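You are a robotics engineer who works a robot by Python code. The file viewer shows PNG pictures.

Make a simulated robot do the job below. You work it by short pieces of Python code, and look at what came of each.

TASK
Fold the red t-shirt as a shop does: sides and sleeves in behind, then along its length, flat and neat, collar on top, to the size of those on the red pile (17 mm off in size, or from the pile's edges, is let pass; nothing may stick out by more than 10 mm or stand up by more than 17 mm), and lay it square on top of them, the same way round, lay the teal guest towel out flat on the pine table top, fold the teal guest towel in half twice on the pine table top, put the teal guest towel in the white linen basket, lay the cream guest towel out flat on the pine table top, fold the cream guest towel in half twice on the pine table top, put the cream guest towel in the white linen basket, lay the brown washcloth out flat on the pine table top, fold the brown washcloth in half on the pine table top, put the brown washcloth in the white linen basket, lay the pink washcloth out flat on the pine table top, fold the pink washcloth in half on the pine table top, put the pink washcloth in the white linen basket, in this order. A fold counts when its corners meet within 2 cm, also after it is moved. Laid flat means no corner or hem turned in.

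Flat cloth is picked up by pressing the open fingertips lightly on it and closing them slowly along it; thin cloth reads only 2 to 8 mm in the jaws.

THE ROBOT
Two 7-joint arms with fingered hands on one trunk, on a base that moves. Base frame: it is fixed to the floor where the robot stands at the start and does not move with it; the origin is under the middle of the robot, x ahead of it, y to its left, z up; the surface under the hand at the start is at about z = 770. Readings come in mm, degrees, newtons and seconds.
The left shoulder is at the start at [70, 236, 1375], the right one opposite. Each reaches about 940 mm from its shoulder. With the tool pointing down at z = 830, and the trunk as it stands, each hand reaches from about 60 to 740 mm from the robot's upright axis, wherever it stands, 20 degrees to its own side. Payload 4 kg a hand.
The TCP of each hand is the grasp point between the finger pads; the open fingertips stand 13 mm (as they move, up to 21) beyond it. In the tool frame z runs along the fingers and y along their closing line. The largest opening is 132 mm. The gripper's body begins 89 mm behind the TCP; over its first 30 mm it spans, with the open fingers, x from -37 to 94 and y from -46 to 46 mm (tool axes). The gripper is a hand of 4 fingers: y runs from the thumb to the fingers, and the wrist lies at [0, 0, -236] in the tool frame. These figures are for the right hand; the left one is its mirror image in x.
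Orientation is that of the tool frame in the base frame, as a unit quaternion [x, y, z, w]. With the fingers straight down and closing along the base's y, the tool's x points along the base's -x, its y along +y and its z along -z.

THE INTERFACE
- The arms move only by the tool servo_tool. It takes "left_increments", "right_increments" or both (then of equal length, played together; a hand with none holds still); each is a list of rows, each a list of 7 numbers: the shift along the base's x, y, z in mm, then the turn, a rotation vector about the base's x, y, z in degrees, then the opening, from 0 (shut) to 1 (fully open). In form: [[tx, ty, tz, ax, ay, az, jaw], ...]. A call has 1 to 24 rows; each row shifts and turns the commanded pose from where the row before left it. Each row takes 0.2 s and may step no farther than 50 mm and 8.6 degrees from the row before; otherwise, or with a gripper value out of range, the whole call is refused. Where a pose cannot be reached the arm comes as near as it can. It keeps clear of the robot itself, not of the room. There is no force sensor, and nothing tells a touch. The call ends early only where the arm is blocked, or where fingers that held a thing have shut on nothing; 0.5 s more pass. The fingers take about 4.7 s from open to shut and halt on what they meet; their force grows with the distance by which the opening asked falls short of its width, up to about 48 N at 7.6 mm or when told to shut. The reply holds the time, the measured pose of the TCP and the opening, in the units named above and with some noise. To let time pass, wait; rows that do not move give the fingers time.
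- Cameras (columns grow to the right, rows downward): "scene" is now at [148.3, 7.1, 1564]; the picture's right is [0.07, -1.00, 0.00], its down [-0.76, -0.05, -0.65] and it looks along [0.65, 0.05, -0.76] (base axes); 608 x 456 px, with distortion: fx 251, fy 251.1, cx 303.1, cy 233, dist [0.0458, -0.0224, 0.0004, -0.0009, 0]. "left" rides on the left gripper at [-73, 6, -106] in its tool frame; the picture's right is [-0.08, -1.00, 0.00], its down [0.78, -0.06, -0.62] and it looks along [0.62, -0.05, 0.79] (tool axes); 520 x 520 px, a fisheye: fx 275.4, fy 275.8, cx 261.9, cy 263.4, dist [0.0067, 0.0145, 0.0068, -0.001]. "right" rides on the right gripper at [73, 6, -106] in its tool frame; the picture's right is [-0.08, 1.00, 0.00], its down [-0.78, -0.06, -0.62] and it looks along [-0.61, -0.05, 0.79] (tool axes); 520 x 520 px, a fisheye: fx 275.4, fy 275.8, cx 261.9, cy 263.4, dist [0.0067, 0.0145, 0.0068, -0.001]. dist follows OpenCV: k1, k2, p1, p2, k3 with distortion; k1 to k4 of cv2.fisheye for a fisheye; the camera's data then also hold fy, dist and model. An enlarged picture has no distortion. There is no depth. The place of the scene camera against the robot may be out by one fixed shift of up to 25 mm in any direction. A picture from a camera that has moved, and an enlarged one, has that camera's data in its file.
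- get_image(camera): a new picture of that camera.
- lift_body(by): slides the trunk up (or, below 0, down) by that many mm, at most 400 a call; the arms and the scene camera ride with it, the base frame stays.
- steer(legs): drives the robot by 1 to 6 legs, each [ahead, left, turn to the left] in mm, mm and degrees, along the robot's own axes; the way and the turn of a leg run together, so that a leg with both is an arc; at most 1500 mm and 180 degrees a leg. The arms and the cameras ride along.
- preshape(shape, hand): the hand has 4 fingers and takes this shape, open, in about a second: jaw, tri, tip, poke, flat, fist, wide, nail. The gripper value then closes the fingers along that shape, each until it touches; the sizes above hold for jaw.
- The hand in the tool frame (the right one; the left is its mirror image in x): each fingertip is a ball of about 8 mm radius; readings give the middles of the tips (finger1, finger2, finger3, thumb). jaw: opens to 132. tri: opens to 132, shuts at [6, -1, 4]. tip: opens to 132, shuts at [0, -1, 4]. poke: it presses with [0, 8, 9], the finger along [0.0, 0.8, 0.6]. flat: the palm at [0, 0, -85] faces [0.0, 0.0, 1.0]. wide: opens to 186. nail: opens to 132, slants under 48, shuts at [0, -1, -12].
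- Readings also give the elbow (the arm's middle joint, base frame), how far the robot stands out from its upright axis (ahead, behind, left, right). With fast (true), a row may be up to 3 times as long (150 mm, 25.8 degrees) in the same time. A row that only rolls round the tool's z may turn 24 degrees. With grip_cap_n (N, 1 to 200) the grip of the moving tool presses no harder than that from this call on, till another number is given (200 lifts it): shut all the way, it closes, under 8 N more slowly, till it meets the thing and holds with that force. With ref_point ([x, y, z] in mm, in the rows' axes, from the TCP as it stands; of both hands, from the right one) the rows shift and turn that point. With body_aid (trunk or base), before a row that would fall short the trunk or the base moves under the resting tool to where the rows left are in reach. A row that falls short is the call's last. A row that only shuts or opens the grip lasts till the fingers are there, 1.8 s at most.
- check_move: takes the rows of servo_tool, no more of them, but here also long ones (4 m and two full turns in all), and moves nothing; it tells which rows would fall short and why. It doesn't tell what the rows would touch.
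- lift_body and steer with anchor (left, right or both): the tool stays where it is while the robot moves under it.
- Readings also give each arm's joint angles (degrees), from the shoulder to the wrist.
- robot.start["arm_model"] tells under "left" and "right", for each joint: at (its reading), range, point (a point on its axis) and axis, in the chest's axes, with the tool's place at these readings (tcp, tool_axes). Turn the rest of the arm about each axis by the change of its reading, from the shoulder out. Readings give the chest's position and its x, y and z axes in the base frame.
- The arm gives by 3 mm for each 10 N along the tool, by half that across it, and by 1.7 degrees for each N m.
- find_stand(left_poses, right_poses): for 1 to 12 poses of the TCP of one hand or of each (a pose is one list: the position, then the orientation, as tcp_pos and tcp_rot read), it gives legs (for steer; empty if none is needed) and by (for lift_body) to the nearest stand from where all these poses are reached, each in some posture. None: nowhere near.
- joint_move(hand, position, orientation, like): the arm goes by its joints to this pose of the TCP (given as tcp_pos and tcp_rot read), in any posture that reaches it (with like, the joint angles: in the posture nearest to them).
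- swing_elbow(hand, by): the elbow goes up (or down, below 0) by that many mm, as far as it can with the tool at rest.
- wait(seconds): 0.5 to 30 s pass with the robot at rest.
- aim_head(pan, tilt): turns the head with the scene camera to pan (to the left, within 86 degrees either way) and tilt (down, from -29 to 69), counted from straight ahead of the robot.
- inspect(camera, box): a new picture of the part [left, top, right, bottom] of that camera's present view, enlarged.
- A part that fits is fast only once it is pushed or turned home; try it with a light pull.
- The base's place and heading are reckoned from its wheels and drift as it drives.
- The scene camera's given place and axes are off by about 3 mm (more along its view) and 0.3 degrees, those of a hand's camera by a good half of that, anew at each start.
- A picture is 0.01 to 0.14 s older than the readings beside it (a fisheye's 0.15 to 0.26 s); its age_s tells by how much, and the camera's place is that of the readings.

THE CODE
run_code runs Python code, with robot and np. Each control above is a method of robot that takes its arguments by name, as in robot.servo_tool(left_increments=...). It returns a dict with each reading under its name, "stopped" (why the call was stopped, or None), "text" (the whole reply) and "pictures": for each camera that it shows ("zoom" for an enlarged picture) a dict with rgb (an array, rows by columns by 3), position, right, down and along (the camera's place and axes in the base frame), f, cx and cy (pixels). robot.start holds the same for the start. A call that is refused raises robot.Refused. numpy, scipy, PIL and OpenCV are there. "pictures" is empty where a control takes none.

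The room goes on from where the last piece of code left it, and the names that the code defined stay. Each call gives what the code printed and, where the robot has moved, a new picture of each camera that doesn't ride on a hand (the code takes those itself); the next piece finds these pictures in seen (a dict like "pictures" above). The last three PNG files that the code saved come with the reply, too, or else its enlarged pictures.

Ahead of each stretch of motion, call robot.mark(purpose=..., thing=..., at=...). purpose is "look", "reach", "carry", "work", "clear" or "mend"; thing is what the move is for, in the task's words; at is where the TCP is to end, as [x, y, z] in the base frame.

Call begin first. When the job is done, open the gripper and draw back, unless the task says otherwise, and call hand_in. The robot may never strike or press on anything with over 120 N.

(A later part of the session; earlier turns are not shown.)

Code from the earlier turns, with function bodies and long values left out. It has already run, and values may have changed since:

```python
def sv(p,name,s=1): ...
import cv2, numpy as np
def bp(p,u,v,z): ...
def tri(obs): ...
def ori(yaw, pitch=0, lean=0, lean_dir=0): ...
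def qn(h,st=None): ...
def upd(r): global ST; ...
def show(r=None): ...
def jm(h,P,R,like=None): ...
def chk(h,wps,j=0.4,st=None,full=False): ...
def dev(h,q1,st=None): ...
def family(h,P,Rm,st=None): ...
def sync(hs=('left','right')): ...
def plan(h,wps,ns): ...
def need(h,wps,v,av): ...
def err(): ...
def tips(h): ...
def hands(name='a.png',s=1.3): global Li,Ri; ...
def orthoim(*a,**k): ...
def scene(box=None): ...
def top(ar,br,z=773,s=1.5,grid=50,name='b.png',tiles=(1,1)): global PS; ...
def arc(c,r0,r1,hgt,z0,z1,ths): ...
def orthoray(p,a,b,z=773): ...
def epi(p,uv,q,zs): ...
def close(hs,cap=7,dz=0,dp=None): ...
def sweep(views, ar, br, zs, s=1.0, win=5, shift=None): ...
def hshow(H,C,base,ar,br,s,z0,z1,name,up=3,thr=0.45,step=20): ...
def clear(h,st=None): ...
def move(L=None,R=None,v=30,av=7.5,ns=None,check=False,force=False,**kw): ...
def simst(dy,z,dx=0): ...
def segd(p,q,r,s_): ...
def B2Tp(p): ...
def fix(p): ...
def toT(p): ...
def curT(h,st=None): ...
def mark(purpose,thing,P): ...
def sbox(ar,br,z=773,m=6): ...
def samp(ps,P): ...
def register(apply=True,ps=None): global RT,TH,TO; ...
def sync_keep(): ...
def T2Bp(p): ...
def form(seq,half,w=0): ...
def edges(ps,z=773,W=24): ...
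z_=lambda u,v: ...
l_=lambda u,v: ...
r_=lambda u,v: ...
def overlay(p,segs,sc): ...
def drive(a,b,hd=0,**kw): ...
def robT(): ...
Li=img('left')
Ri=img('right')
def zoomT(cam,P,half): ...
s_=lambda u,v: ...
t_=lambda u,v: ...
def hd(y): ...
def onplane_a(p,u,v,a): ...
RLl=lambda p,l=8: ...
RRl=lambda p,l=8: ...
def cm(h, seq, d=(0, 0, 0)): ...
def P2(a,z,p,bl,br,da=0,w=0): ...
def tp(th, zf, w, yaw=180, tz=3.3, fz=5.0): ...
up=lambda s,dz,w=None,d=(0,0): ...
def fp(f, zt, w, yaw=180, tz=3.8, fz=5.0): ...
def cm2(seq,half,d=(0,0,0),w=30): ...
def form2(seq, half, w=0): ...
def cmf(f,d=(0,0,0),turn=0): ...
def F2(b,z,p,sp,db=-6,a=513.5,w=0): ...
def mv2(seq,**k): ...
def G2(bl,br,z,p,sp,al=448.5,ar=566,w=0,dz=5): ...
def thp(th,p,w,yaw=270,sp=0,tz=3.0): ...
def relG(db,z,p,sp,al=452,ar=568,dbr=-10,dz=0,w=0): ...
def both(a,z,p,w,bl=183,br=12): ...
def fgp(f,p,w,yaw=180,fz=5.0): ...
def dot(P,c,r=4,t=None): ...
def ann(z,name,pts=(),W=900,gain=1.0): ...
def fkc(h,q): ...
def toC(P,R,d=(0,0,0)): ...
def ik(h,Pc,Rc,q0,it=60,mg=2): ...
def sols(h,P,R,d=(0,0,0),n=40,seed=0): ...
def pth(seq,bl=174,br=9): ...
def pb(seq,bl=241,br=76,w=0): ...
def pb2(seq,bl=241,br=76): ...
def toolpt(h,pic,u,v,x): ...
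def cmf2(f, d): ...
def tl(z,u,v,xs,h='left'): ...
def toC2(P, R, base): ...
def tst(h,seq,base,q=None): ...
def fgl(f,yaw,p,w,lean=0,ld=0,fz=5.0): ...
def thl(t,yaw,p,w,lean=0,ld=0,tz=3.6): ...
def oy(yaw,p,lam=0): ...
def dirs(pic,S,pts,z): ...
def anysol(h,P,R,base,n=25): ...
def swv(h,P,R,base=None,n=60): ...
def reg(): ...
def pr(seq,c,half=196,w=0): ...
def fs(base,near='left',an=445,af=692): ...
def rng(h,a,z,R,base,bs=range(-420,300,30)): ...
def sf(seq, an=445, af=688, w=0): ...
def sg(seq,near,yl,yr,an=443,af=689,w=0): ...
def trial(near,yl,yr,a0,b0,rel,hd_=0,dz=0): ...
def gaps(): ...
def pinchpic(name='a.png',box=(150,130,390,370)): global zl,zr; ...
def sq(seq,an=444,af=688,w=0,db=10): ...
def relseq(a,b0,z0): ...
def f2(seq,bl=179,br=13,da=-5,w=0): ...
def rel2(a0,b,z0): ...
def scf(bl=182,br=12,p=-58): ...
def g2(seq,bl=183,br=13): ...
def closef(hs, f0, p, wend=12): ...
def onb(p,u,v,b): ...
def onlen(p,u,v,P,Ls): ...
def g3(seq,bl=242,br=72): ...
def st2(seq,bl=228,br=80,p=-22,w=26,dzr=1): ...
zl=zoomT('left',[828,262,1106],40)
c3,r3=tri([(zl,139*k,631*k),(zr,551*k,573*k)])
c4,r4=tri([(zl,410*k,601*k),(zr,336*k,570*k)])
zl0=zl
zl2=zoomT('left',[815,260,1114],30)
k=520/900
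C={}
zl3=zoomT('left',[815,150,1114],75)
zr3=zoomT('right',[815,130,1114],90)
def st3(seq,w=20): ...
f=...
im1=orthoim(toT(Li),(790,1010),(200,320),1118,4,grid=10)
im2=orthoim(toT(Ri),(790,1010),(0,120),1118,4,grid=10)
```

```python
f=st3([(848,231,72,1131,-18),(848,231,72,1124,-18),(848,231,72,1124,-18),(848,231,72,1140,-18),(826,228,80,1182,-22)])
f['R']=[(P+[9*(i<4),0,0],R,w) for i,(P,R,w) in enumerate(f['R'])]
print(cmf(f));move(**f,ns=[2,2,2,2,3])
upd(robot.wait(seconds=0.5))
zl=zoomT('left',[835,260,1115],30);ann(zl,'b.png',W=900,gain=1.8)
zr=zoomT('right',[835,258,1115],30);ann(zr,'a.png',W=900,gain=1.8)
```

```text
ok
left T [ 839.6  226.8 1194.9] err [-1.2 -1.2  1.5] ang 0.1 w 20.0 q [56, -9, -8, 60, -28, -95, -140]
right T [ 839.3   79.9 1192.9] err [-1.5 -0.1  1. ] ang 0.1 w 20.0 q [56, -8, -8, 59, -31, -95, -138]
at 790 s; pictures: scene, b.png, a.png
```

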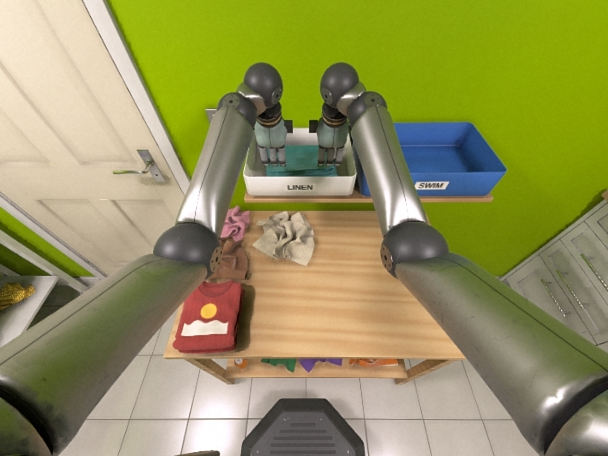

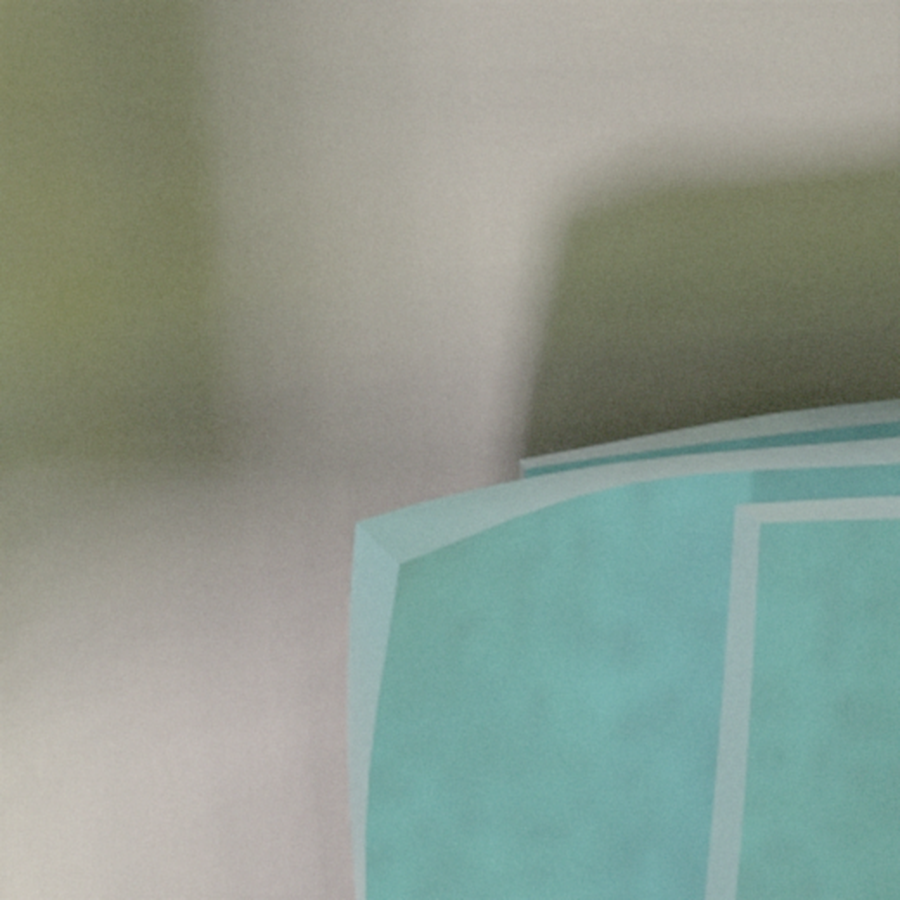

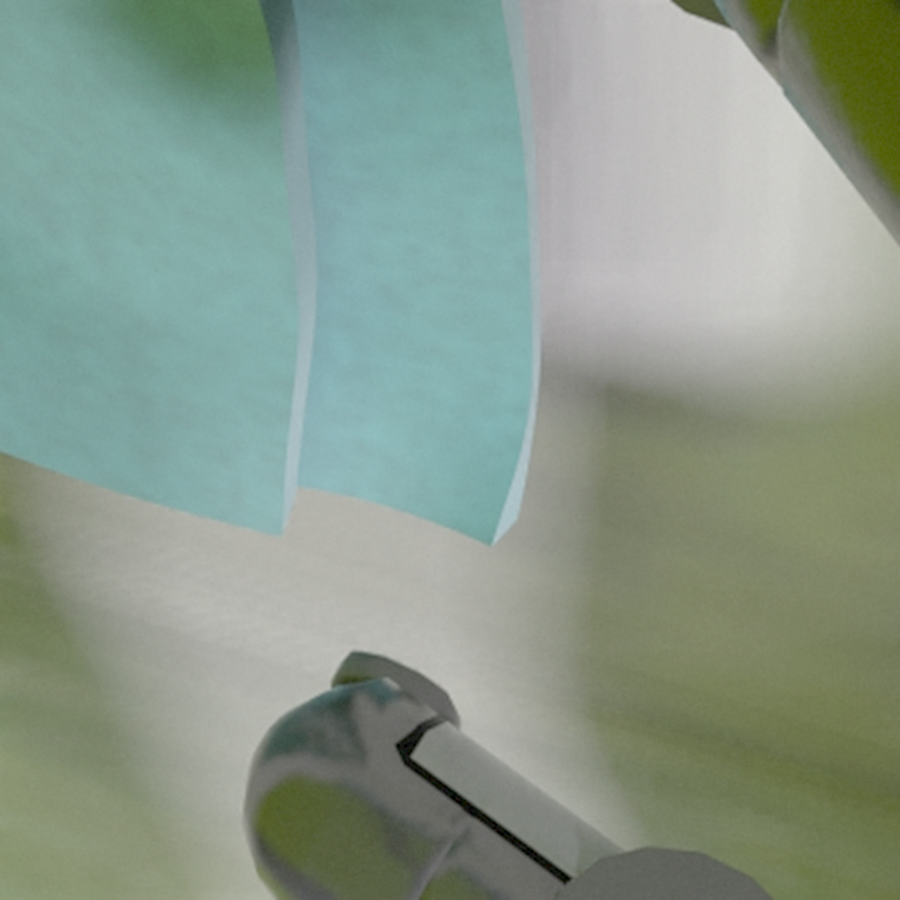

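```python
k=520/900
c3,r3=tri([(zl,400*k,565*k),(zr,492*k,545*k)]);c4,r4=tri([(zl,759*k,523*k),(zr,282*k,535*k)])
print(c3,r3,c4,r4,np.linalg.norm(c3-c4),bp(zl,521*k,460*k,1107.4))
top((680,1010),(80,400),778,3,grid=20,name='b.png',tiles=(1,1))
zs=scene(sbox((690,1005),(90,380),780));ann(zs,'a.png',W=1200,gain=1.1)
```

```text
[ 828.4  258.9 1123.5] [0.7 0.7] [ 846.   261.5 1126.8] [0.7 0.7] 18.068017881990688 [ 839.3  260.1 1107.4]
at 790 s; pictures: b.png, a.png
```

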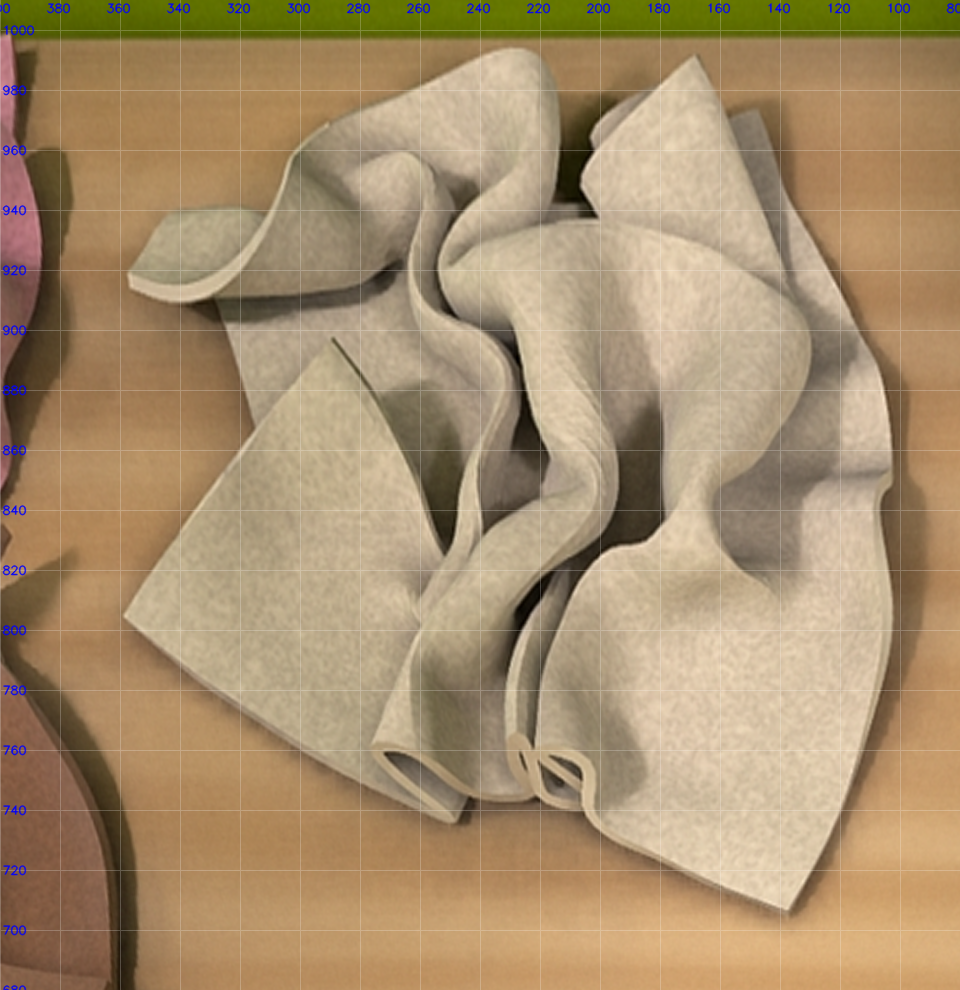

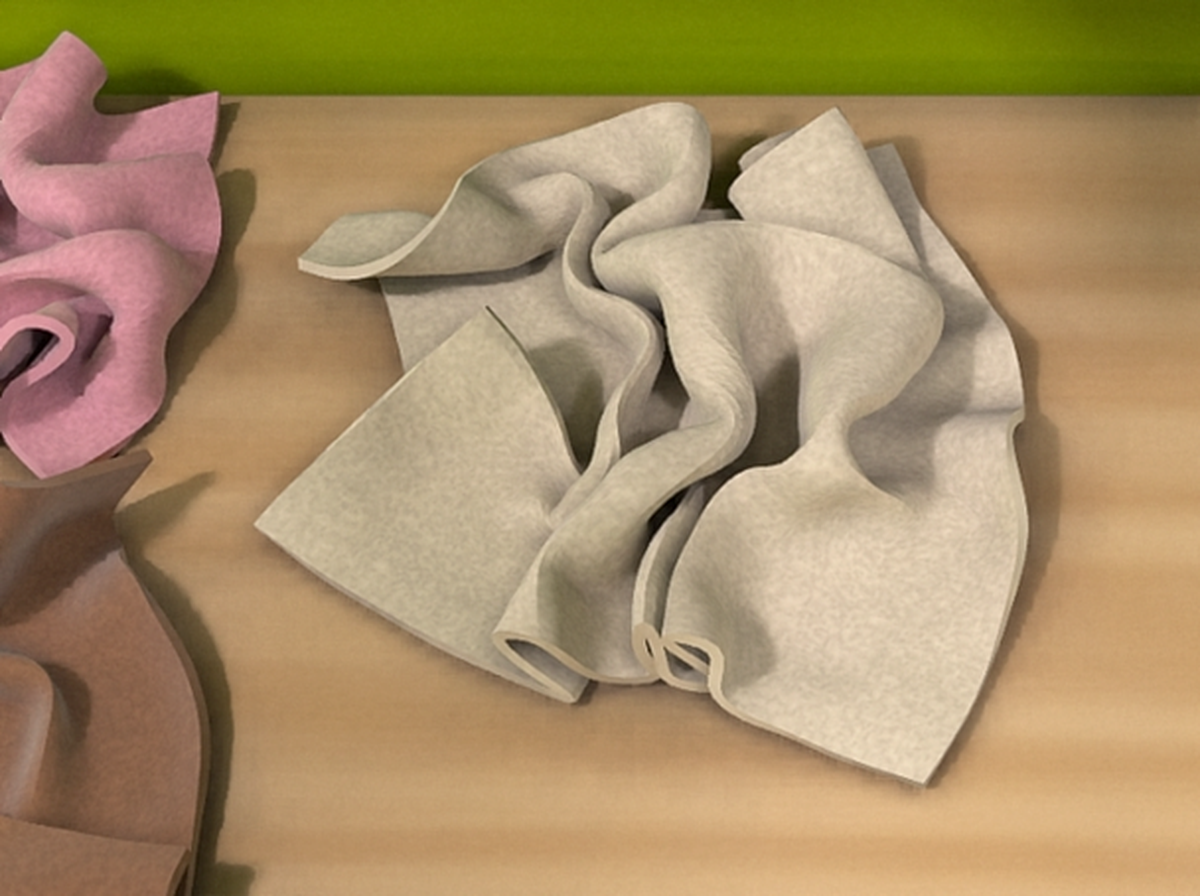

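```python
mark('reach','cream guest towel',[790,230,800])
f=dict(L=[(np.array([a,b,z]),ori(180,p),26) for a,b,z,p in[(790,245,1210,-30),(690,270,1195,-38),(630,295,1120,-40),(615,305,1040,-38)]],
       R=[(np.array([a,b,z]),ori(180,p),26) for a,b,z,p in[(790,75,1210,-30),(690,75,1195,-38),(630,85,1120,-40),(615,100,1040,-38)]])
print(cmf(f));move(**f,v=45);show()
```

```text
ok
left T [ 615.2  304.9 1041.1] err [ 0.2 -0.1  1.1] ang 0.4 w 25.2 q [9, 25, -27, 118, -31, -78, -114]
right T [ 615.9  100.6 1040.8] err [0.9 0.6 0.8] ang 0.2 w 25.5 q [23, 21, -46, 111, -32, -85, -98]
t 793.4 stopped None base [72.9, 150.7, -2.0] chest [72.4, 151.1, 1455.3]
left T [ 615.2  304.9 1041.1] y [-0.78, 0.0, -0.62] z [0.62, 0.0, -0.78] w 25.2 q [8.8, 25.4, -26.8, 117.8, -31.3, -78.3, -113.5] elb [ 209.3  524.4 1144.1]
right T [ 615.9  100.6 1040.8] y [-0.79, -0.0, -0.61] z [0.61, 0.0, -0.79] w 25.5 q [22.7, 21.2, -46.0, 111.2, -32.3, -84.6, -98.3] elb [ 281.6 -186.5 1158.1]
at 793 s; pictures: scene
```

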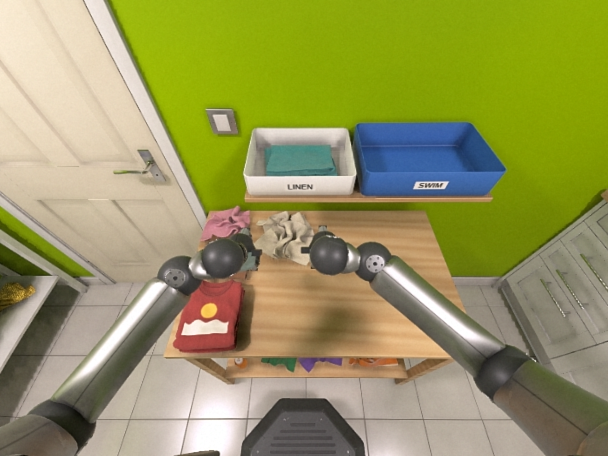

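```python
for h in('left','right'): upd(robot.swing_elbow(hand=h,by=280))
upd(robot.lift_body(by=-185));sync_keep();show()
def dragc(p=-36):
    L=[fgp([790,316,815],p,26,168),fgp([803,318,800],p,26,165),fgp([803,318,783],p,26,165),fgp([730,300,783],p+6,26,168),fgp([640,272,783],p+14,26,172),fgp([632,272,800],p+20,30,172)]
    R=[fgp([725,140,815],p+8,26,172),fgp([740,146,800],p+8,26,168),fgp([740,146,781],p+8,26,168),fgp([690,90,781],p+12,26,172),fgp([630,20,781],p+16,26,176),fgp([622,18,800],p+22,30,176)]
    return dict(L=L,R=R)
f=dragc();print(cmf(f))
print(tst('left',f['L'],robT()));print(tst('right',f['R'],robT()))
```

```text
t 802.3 stopped None base [72.9, 150.8, -2.0] chest [72.8, 151.5, 1271.3]
left T [615.5 305.1 856.1] y [-0.79, 0.0, -0.62] z [0.62, -0.0, -0.79] w 25.2 q [85.0, 37.4, -114.6, 116.3, -52.6, -52.2, -21.9] elb [ 423.6  576.8 1233. ]
right T [615.4 101.1 856.7] y [-0.79, 0.0, -0.62] z [0.62, -0.0, -0.79] w 25.5 q [84.0, 18.3, -111.6, 107.8, -67.7, -50.8, -2.5] elb [ 468.8 -164.3 1225. ]
ok
[(0, [85, 28, -117, 74, -31, -18, -58]), (0, [83, 26, -118, 68, -27, -13, -62]), (0, [81, 25, -118, 66, -26, -13, -63]), (0, [83, 28, -117, 80, -36, -21, -53]), (0, [83, 27, -113, 92, -50, -25, -37]), (0, [85, 25, -111, 89, -57, -18, -36])]
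[(0, [82, 4, -107, 65, -60, -26, -22]), (0, [79, 0, -108, 55, -59, -25, -23]), (0, [78, -1, -109, 53, -57, -25, -24]), (0, [80, 13, -109, 74, -58, -26, -23]), (0, [81, 27, -111, 91, -57, -27, -25]), (0, [83, 27, -108, 89, -63, -19, -25])]
at 802 s; pictures: scene
```

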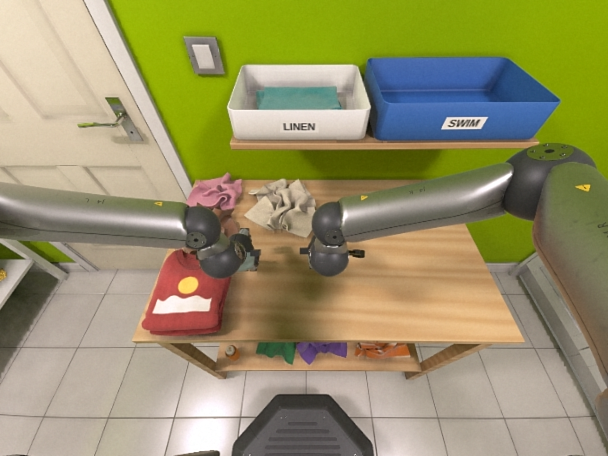

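```python
def dragc(p=-32):
    L=[fgp([780,312,818],p,26,175),fgp([803,314,800],p,26,172),fgp([803,314,783],p,26,172),fgp([730,298,783],p+6,26,174),fgp([630,268,783],p+14,26,176),fgp([622,268,802],p+20,30,176),fgp([590,268,830],-4,35,176)]
    R=[fgp([720,138,818],p+8,26,175),fgp([741,143,800],p+8,26,172),fgp([741,143,781],p+8,26,172),fgp([690,85,781],p+12,26,174),fgp([615,10,781],p+16,26,176),fgp([607,10,800],p+22,30,176),fgp([580,10,830],-4,35,176)]
    return dict(L=L,R=R)
f=dragc();print(cmf(f))
move(L=f['L'][:3],R=f['R'][:3],ns=[5,2,3]);print(tips('left').round(1),tips('right').round(1))
mark('work','cream guest towel',[640,140,795])
move(L=f['L'][3:],R=f['R'][3:],ns=[5,6,1,3])
upd(robot.wait(seconds=0.5))
hands('a.png');top((520,960),(-100,380),778,2,grid=20,name='b.png')
```

```text
ok
left T [817.6 311.9 798.6] err [-0.4  0.   0.2] ang 0.2 w 24.8 q [81, 22, -115, 63, -35, -15, -56]
right T [756.8 139.3 793.5] err [-1.2 -1.4 -0.6] ang 0.3 w 25.9 q [78, 0, -108, 52, -57, -20, -30]
[[806.6 336.3 783.5]
 [802.4 313.9 783.6]
 [799.9 291.5 784.1]
 [839.8 309.2 807.7]] [[736.  118.8 781. ]
 [740.2 141.1 780.4]
 [742.7 164.5 780.8]
 [778.8 135.7 799.7]]
left T [613.8 265.2 837.2] err [-1.3 -1.1  0.4] ang 0.3 w 33.7 q [87, 23, -108, 89, -69, -6, -28]
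right T [604.    5.8 836.1] err [-1.  -2.5 -0.7] ang 0.3 w 34.8 q [85, 30, -105, 93, -71, -9, -23]
at 810 s; pictures: scene, a.png, b.png
```

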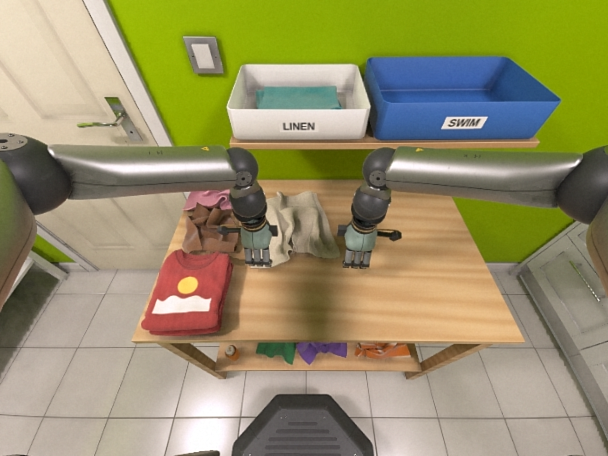

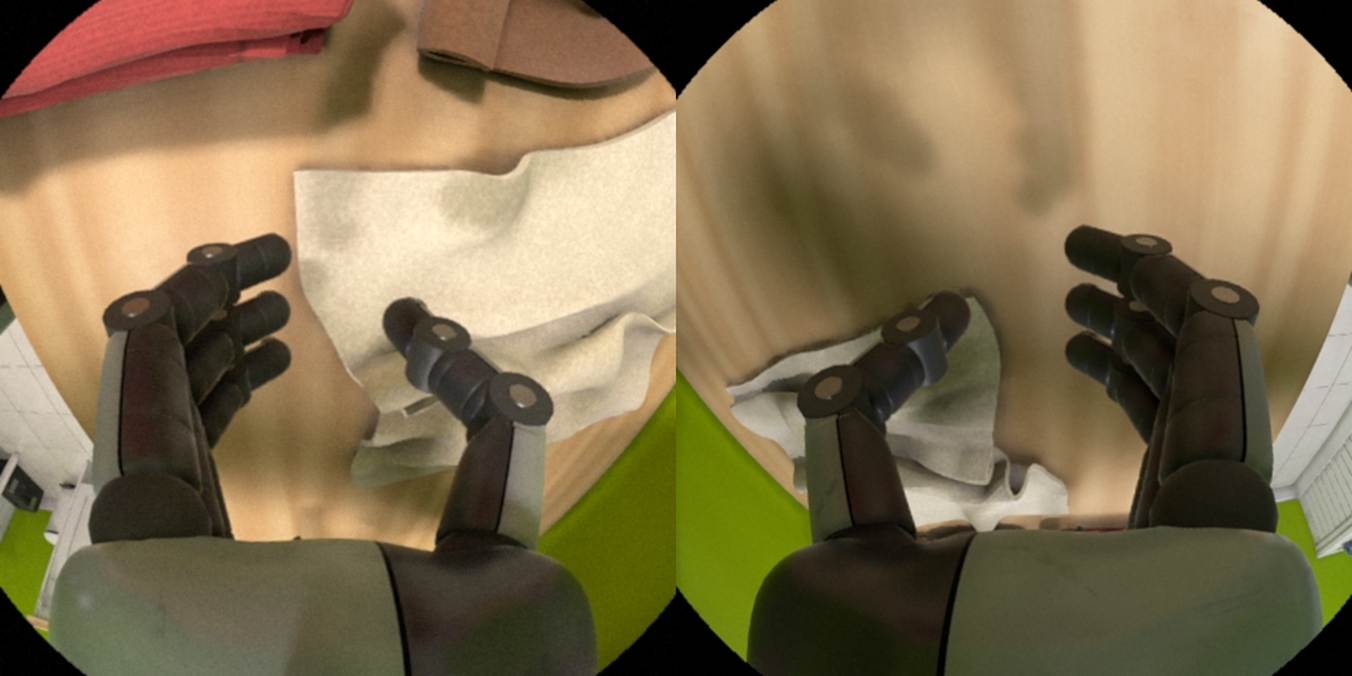

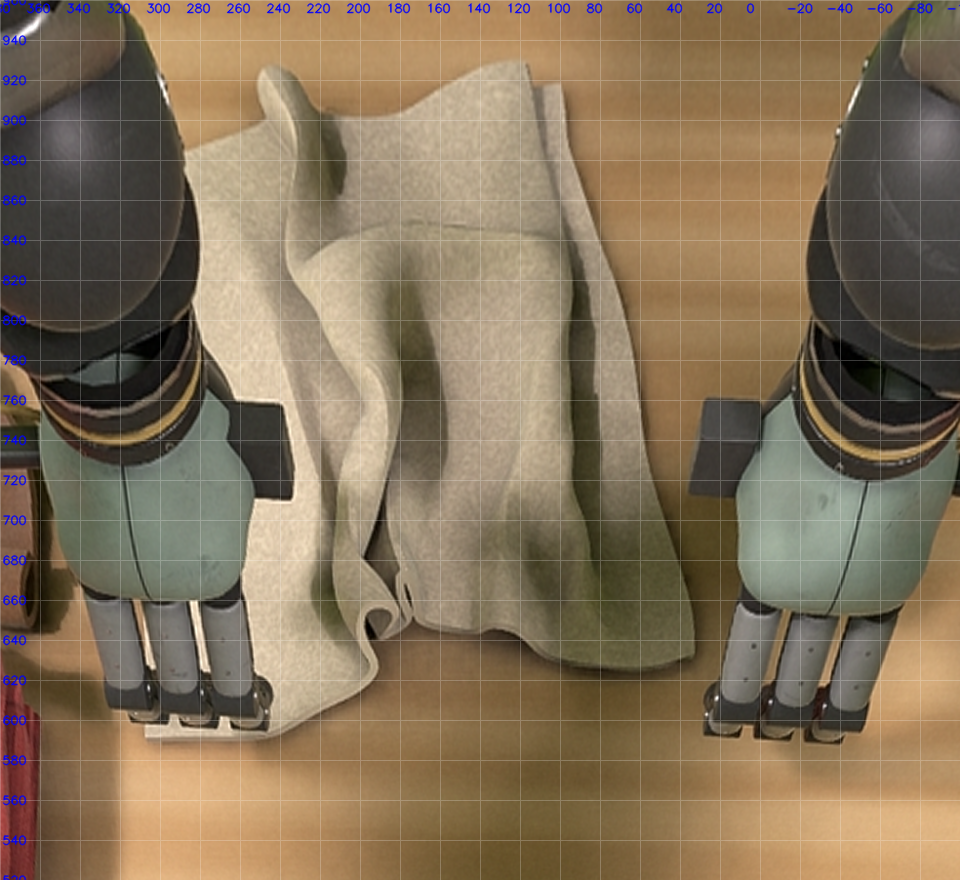

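```python
im1=orthoim(toT(Li),(560,700),(220,340),776,4,grid=10);im2=orthoim(toT(Ri),(560,700),(0,120),776,4,grid=10)
sv(np.hstack([im1,im2]),'c.png')
Lp=fp([579,282,780],782.5,35);Rp=fp([612,58,778.5],780,35)
mark('reach','cream guest towel',Lp[0])
move(L=[up(Lp,14),Lp],R=[up(Rp,16,d=(-4,0)),Rp],ns=[3,2])
print(tips('left').round(1),tips('right').round(1))
hands('a.png')
```

```text
left T [603.3 281.6 787.6] err [-1.1 -0.4  2. ] ang 0.4 w 33.7 q [82, 24, -109, 85, -66, -7, -29]
right T [635.7  56.  784.2] err [-1.8 -2.   0.6] ang 0.2 w 34.8 q [80, 16, -107, 72, -68, -3, -34]
[[578.7 303.8 781.4]
 [578.7 281.3 781.6]
 [578.5 258.  782. ]
 [630.4 281.3 784.3]] [[610.2  32.9 778.2]
 [609.5  56.2 778.8]
 [609.8  78.9 779.6]
 [662.1  55.8 780.3]]
at 811 s; pictures: scene, c.png, a.png
```

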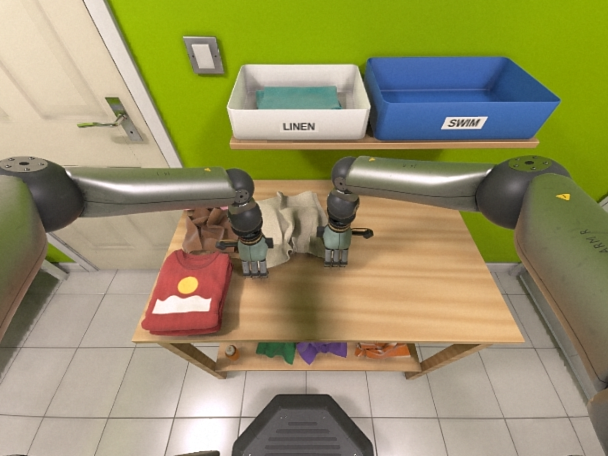

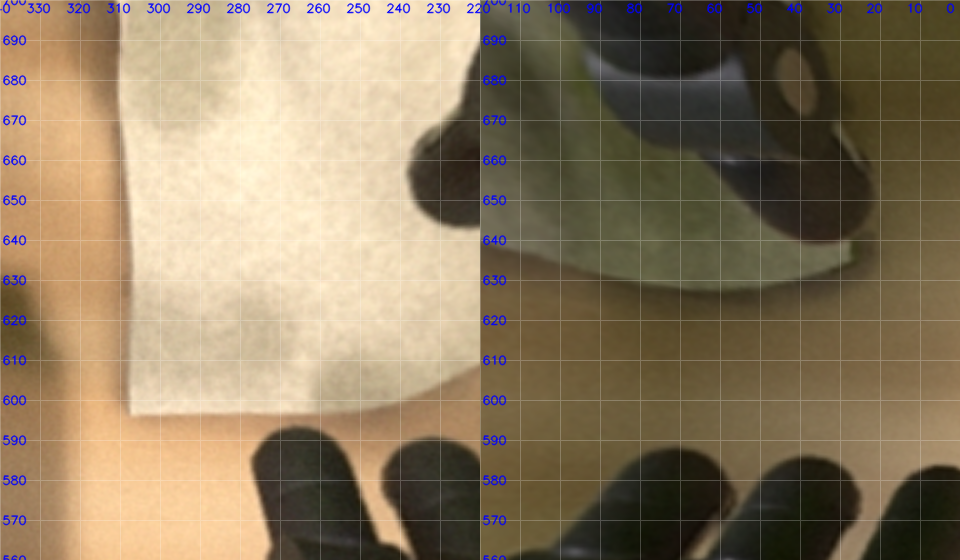

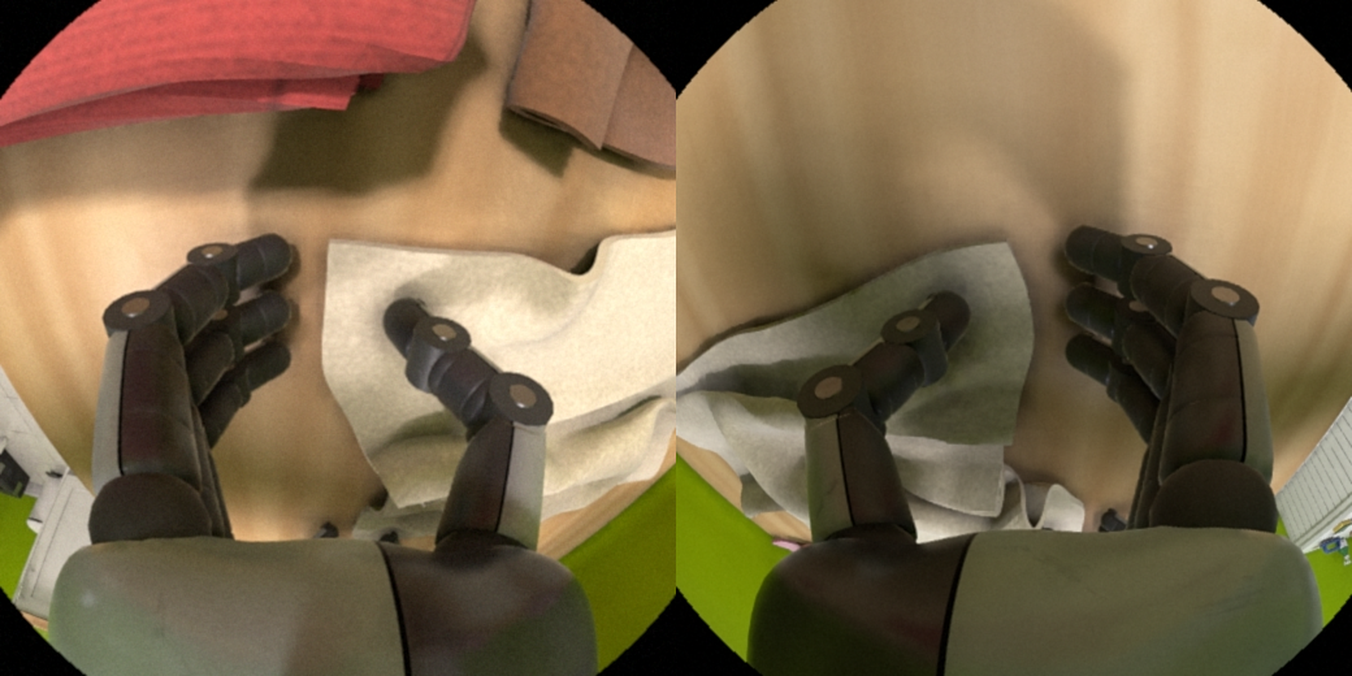

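```python
close(['left','right'],dp=dict(left=(11,0,0),right=(11,0,-1.5)))
print(gaps());pinchpic('a.png')
```

```text
left T [615.1 281.3 788.3] err [-0.3 -0.7  2.7] ang 0.3 w 3.7 q [82, 23, -109, 82, -66, -6, -31]
right T [648.9  56.  784.5] err [ 0.4 -2.   2.4] ang 0.4 w 2.6 q [81, 15, -108, 68, -68, -2, -36]
left w 0.0 [[-22.9, -3.7, 4.0], [0.1, 8.2, 5.7], [22.7, -0.1, 4.2], [-0.3, -12.1, 1.3]]
right w 0.0 [[23.1, 0.4, 3.7], [0.2, 7.3, 7.4], [-22.9, -3.0, 4.5], [0.5, -12.7, 1.8]]
[np.float64(4.3), np.float64(4.0)]
at 814 s; pictures: scene, a.png
```

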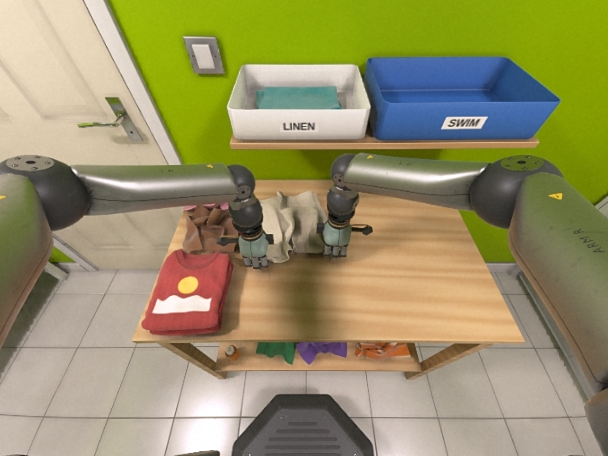

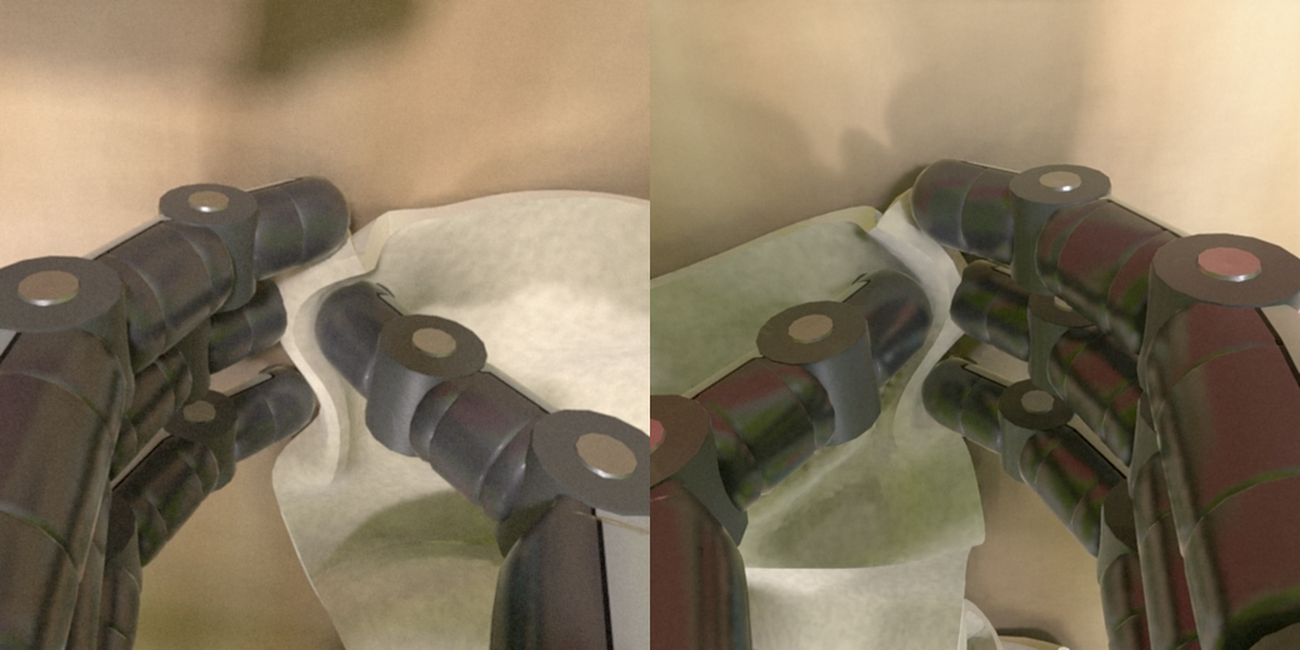

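```python
seqL=[(440,900,3),(440,1000,10),(420,1080,10),(372,1075,10),(370,1025,10),(450,995,10),(560,905,5),(640,835,5),(672,795,4),(700,806,0),(690,850,0)]
for ba in(66,45,25):
  for dz in(0,35):
    print(ba,dz,cmf(pr(seqL,3,196),d=(ba-robT()[0],-31-robT()[1],dz))[:200])
print(robT())
```

```text
66 0 ok
66 35 ok
45 0 ok
45 35 ok
25 0 ok
25 35 ok
[ 64.1 154.   -0. ]
at 814 s; pictures: scene
```

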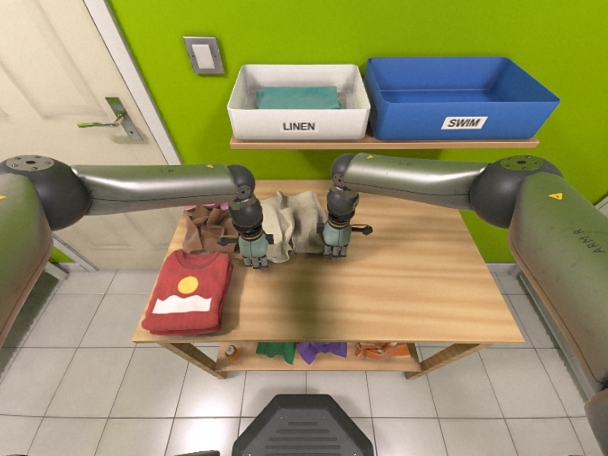

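```python
mark('work','cream guest towel',[420,3,1080])
move(L=[(np.array([605,281,810]),ori(180,0),0),(np.array([540,300,880]),ori(180,2),0),(np.array([480,335,950]),ori(180,5),0)],R=[(np.array([632,50,808]),ori(180,0),0),(np.array([545,25,880]),ori(180,2),0),(np.array([480,5,950]),ori(180,5),0)],v=25)
print(gaps())
drive(64,-31,0)
move(**pr([(450,1020,10),(420,1085,10)],[-8,3],178),v=25)
reg();print(gaps());hands('a.png');show()
```

```text
left T [478.3 333.8 950.7] err [-1.7 -1.2  0.7] ang 0.2 w 0.0 q [110, 39, -116, 122, -72, 11, -9]
right T [478.4   3.8 949.3] err [-1.6 -1.2 -0.7] ang 0.3 w 0.0 q [109, 34, -115, 121, -70, 11, -5]
[np.float64(2.5), np.float64(2.6)]
leg [  -0.1 -185.1    0. ] stopped None now [ 60.  -24.2   0.1]
left T [ 419.3  181.3 1084.9] err [-0.7  0.3 -0.1] ang 0.3 w 0.0 q [136, 44, -119, 132, -73, 36, -7]
right T [ 420.  -174.3 1084.9] err [ 0.   0.7 -0.1] ang 0.2 w 0.0 q [131, 36, -113, 130, -71, 36, 2]
edges {'R': 18, 'L': 2, 'F': 44} da,db,mrad,dw [-3.3  1.2  5.5 -0. ] mad 0.26
[np.float64(4.9), np.float64(2.8)]
t 823.1 stopped None base [62.6, -27.2, -1.9] chest [66.1, -28.1, 1271.5]
left T [ 423.6  181.1 1084.9] y [-0.99, 0.0, 0.17] z [-0.17, -0.0, -0.99] w 0.0 q [135.7, 44.3, -119.3, 132.2, -73.3, 36.0, -6.7] elb [ 331.7  431.7 1453. ]
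right T [ 422.3 -174.5 1084.9] y [-0.98, 0.01, 0.18] z [-0.18, -0.0, -0.98] w 0.0 q [131.1, 36.4, -113.0, 130.3, -70.6, 36.3, 2.1] elb [ 363.7 -445.8 1456.9]
at 827 s; pictures: scene, a.png
```

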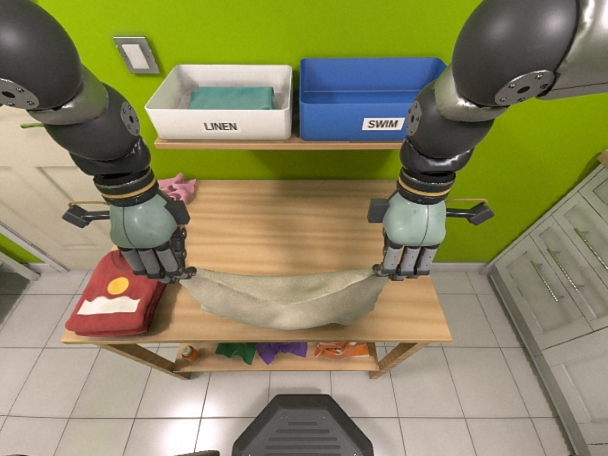

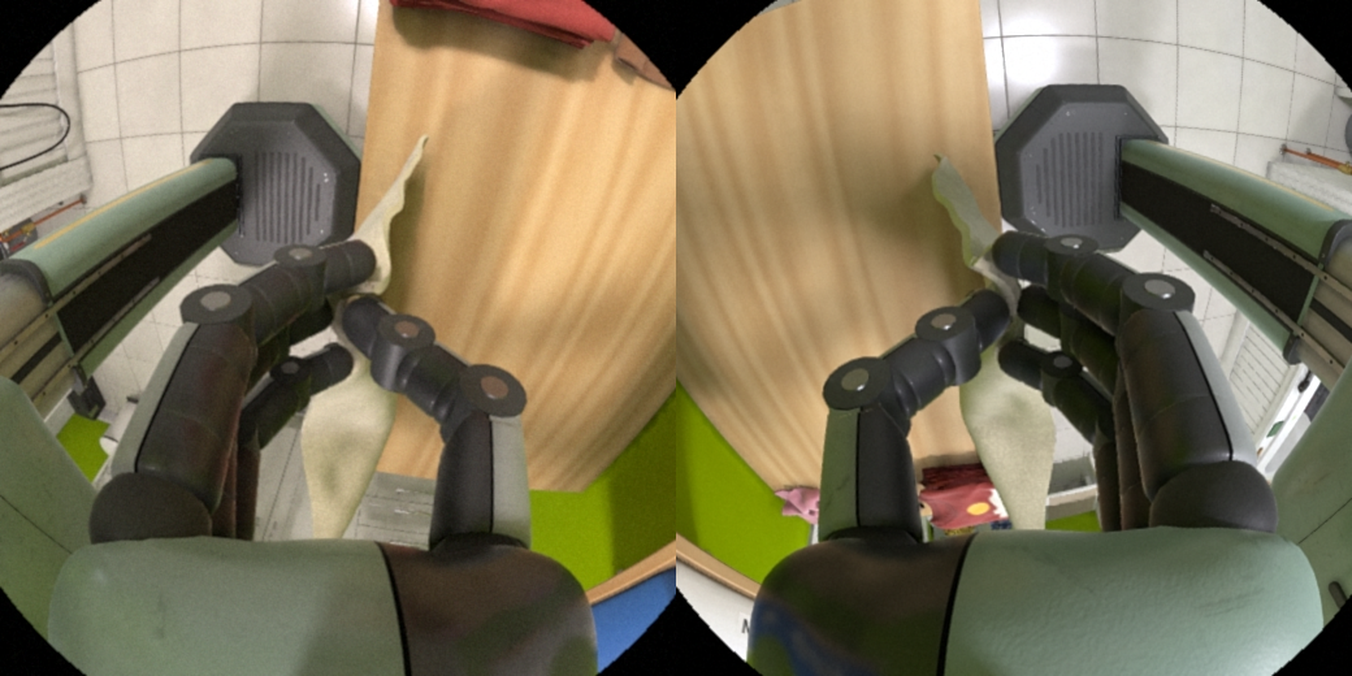

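```python
sync_keep()
move(**pr([(385,1085,10)],3,194),v=15)
upd(robot.wait(seconds=0.6))
print(gaps());hands('a.png');ann(scene([150,200,450,380]),'b.png',W=1100)
```

```text
left T [ 385.2  197.3 1084.5] err [ 0.2  0.3 -0.5] ang 0.2 w 0.0 q [138, 50, -118, 140, -75, 37, -4]
right T [ 385.  -191.2 1085.3] err [ 0.  -0.2  0.3] ang 0.1 w 0.0 q [132, 41, -111, 138, -71, 37, 6]
[np.float64(4.9), np.float64(2.8)]
at 831 s; pictures: scene, a.png, b.png
```

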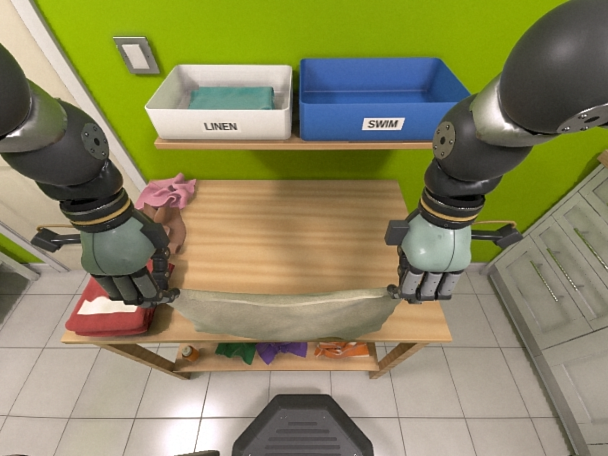

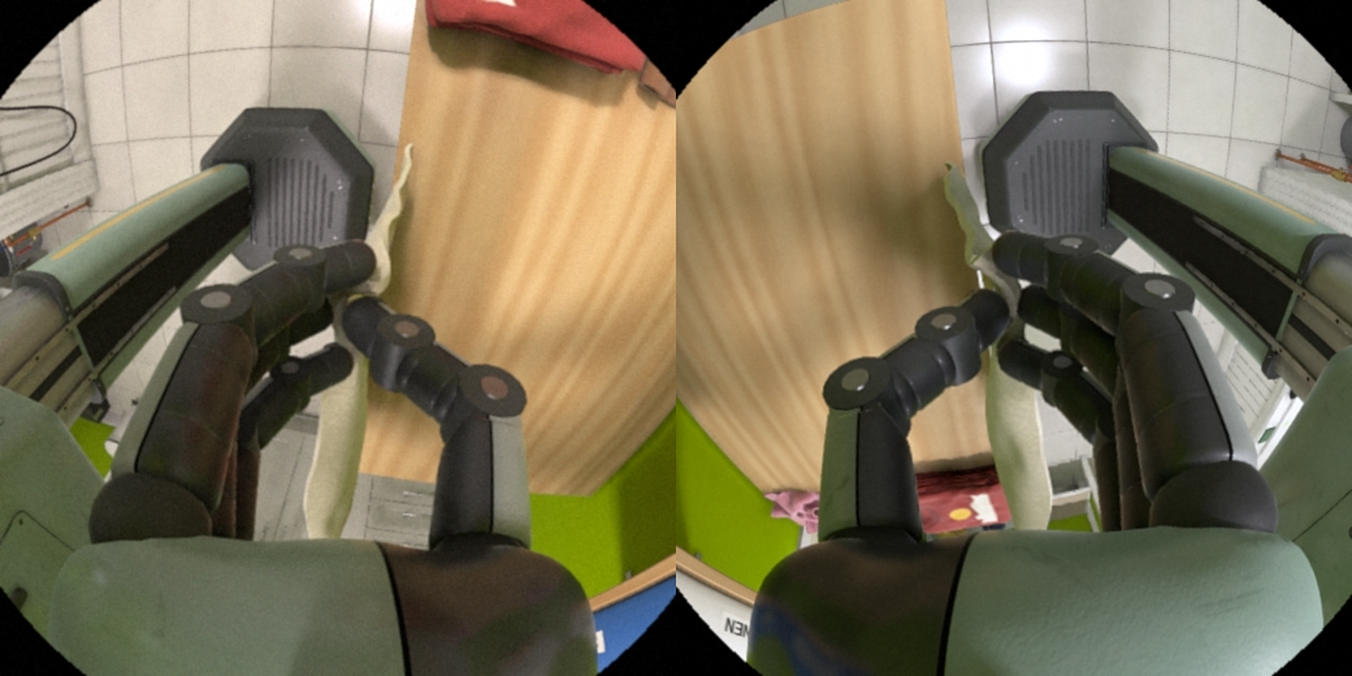

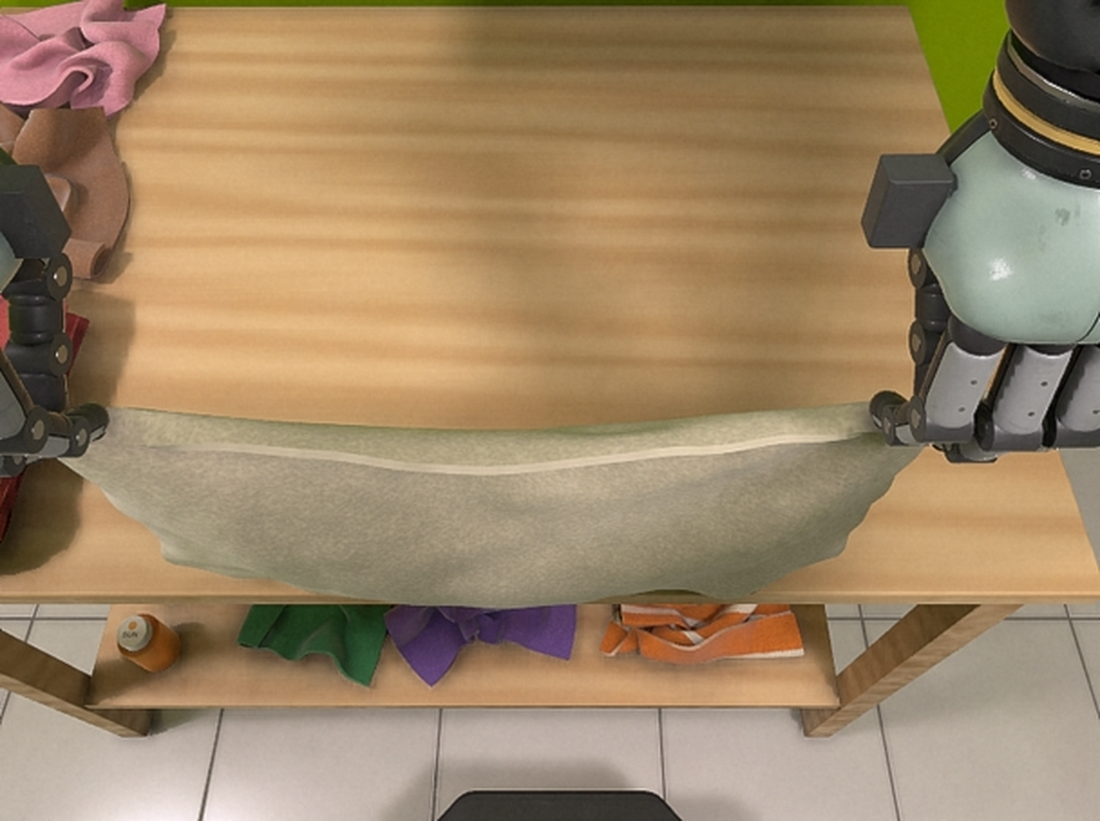

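```python
for s in ([(360,1078,16),(358,1025,16)],[(365,1078,18),(362,1025,18)],[(355,1070,20),(355,1025,20)]):
    print(s,cmf(pr(s,3,197))[:150])
move(**pr([(360,1078,16),(358,1028,16)],3,197),v=14)
upd(robot.wait(seconds=0.5))
print(gaps());hands('a.png')
```

```text
[(360, 1078, 16), (358, 1025, 16)] ok
[(365, 1078, 18), (362, 1025, 18)] ok
[(355, 1070, 20), (355, 1025, 20)] ok
left T [ 358.7  201.2 1027. ] err [ 0.7  1.2 -1. ] ang 0.2 w 0.0 q [130, 50, -123, 142, -71, 31, -3]
right T [ 358.2 -193.2 1027.6] err [ 0.2  0.8 -0.4] ang 0.3 w 0.0 q [125, 41, -116, 140, -67, 31, 7]
[np.float64(4.9), np.float64(2.8)]
at 836 s; pictures: scene, a.png
```

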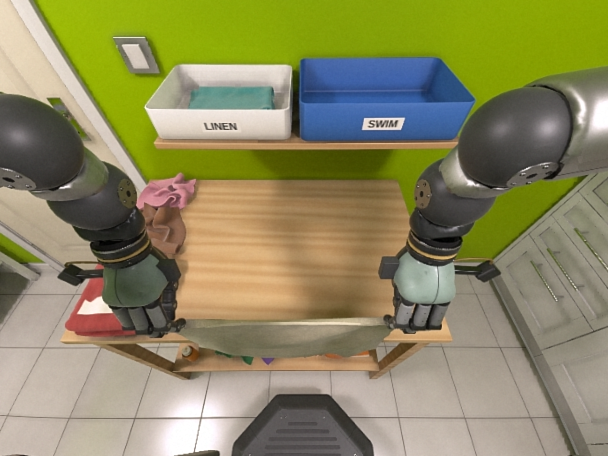

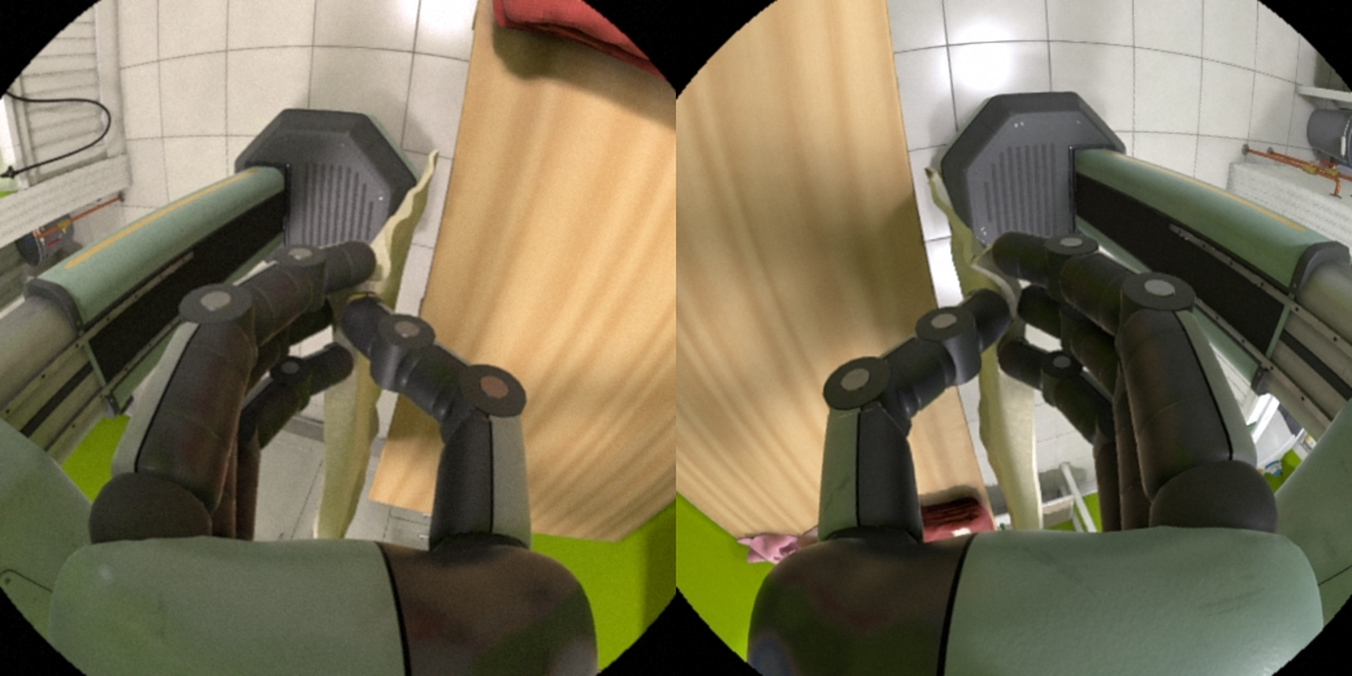

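```python
f=pr([(450,995,10),(560,905,5),(640,835,5),(676,796,4)],3,197)
print(cmf(f));move(**f,v=26)
print(gaps());hands('a.png');top((380,740),(-260,260),776,2,grid=20,name='b.png',tiles=(1,2))
```

```text
ok
left T [678.  200.9 795.9] err [ 2.   0.9 -0.1] ang 0.3 w 0.0 q [89, 20, -126, 63, -60, 18, -44]
right T [ 676.5 -193.5  796.2] err [0.5 0.5 0.2] ang 0.1 w 0.0 q [90, 14, -127, 63, -58, 19, -37]
[np.float64(2.9), np.float64(3.3)]
at 842 s; pictures: scene, a.png, b.png
```

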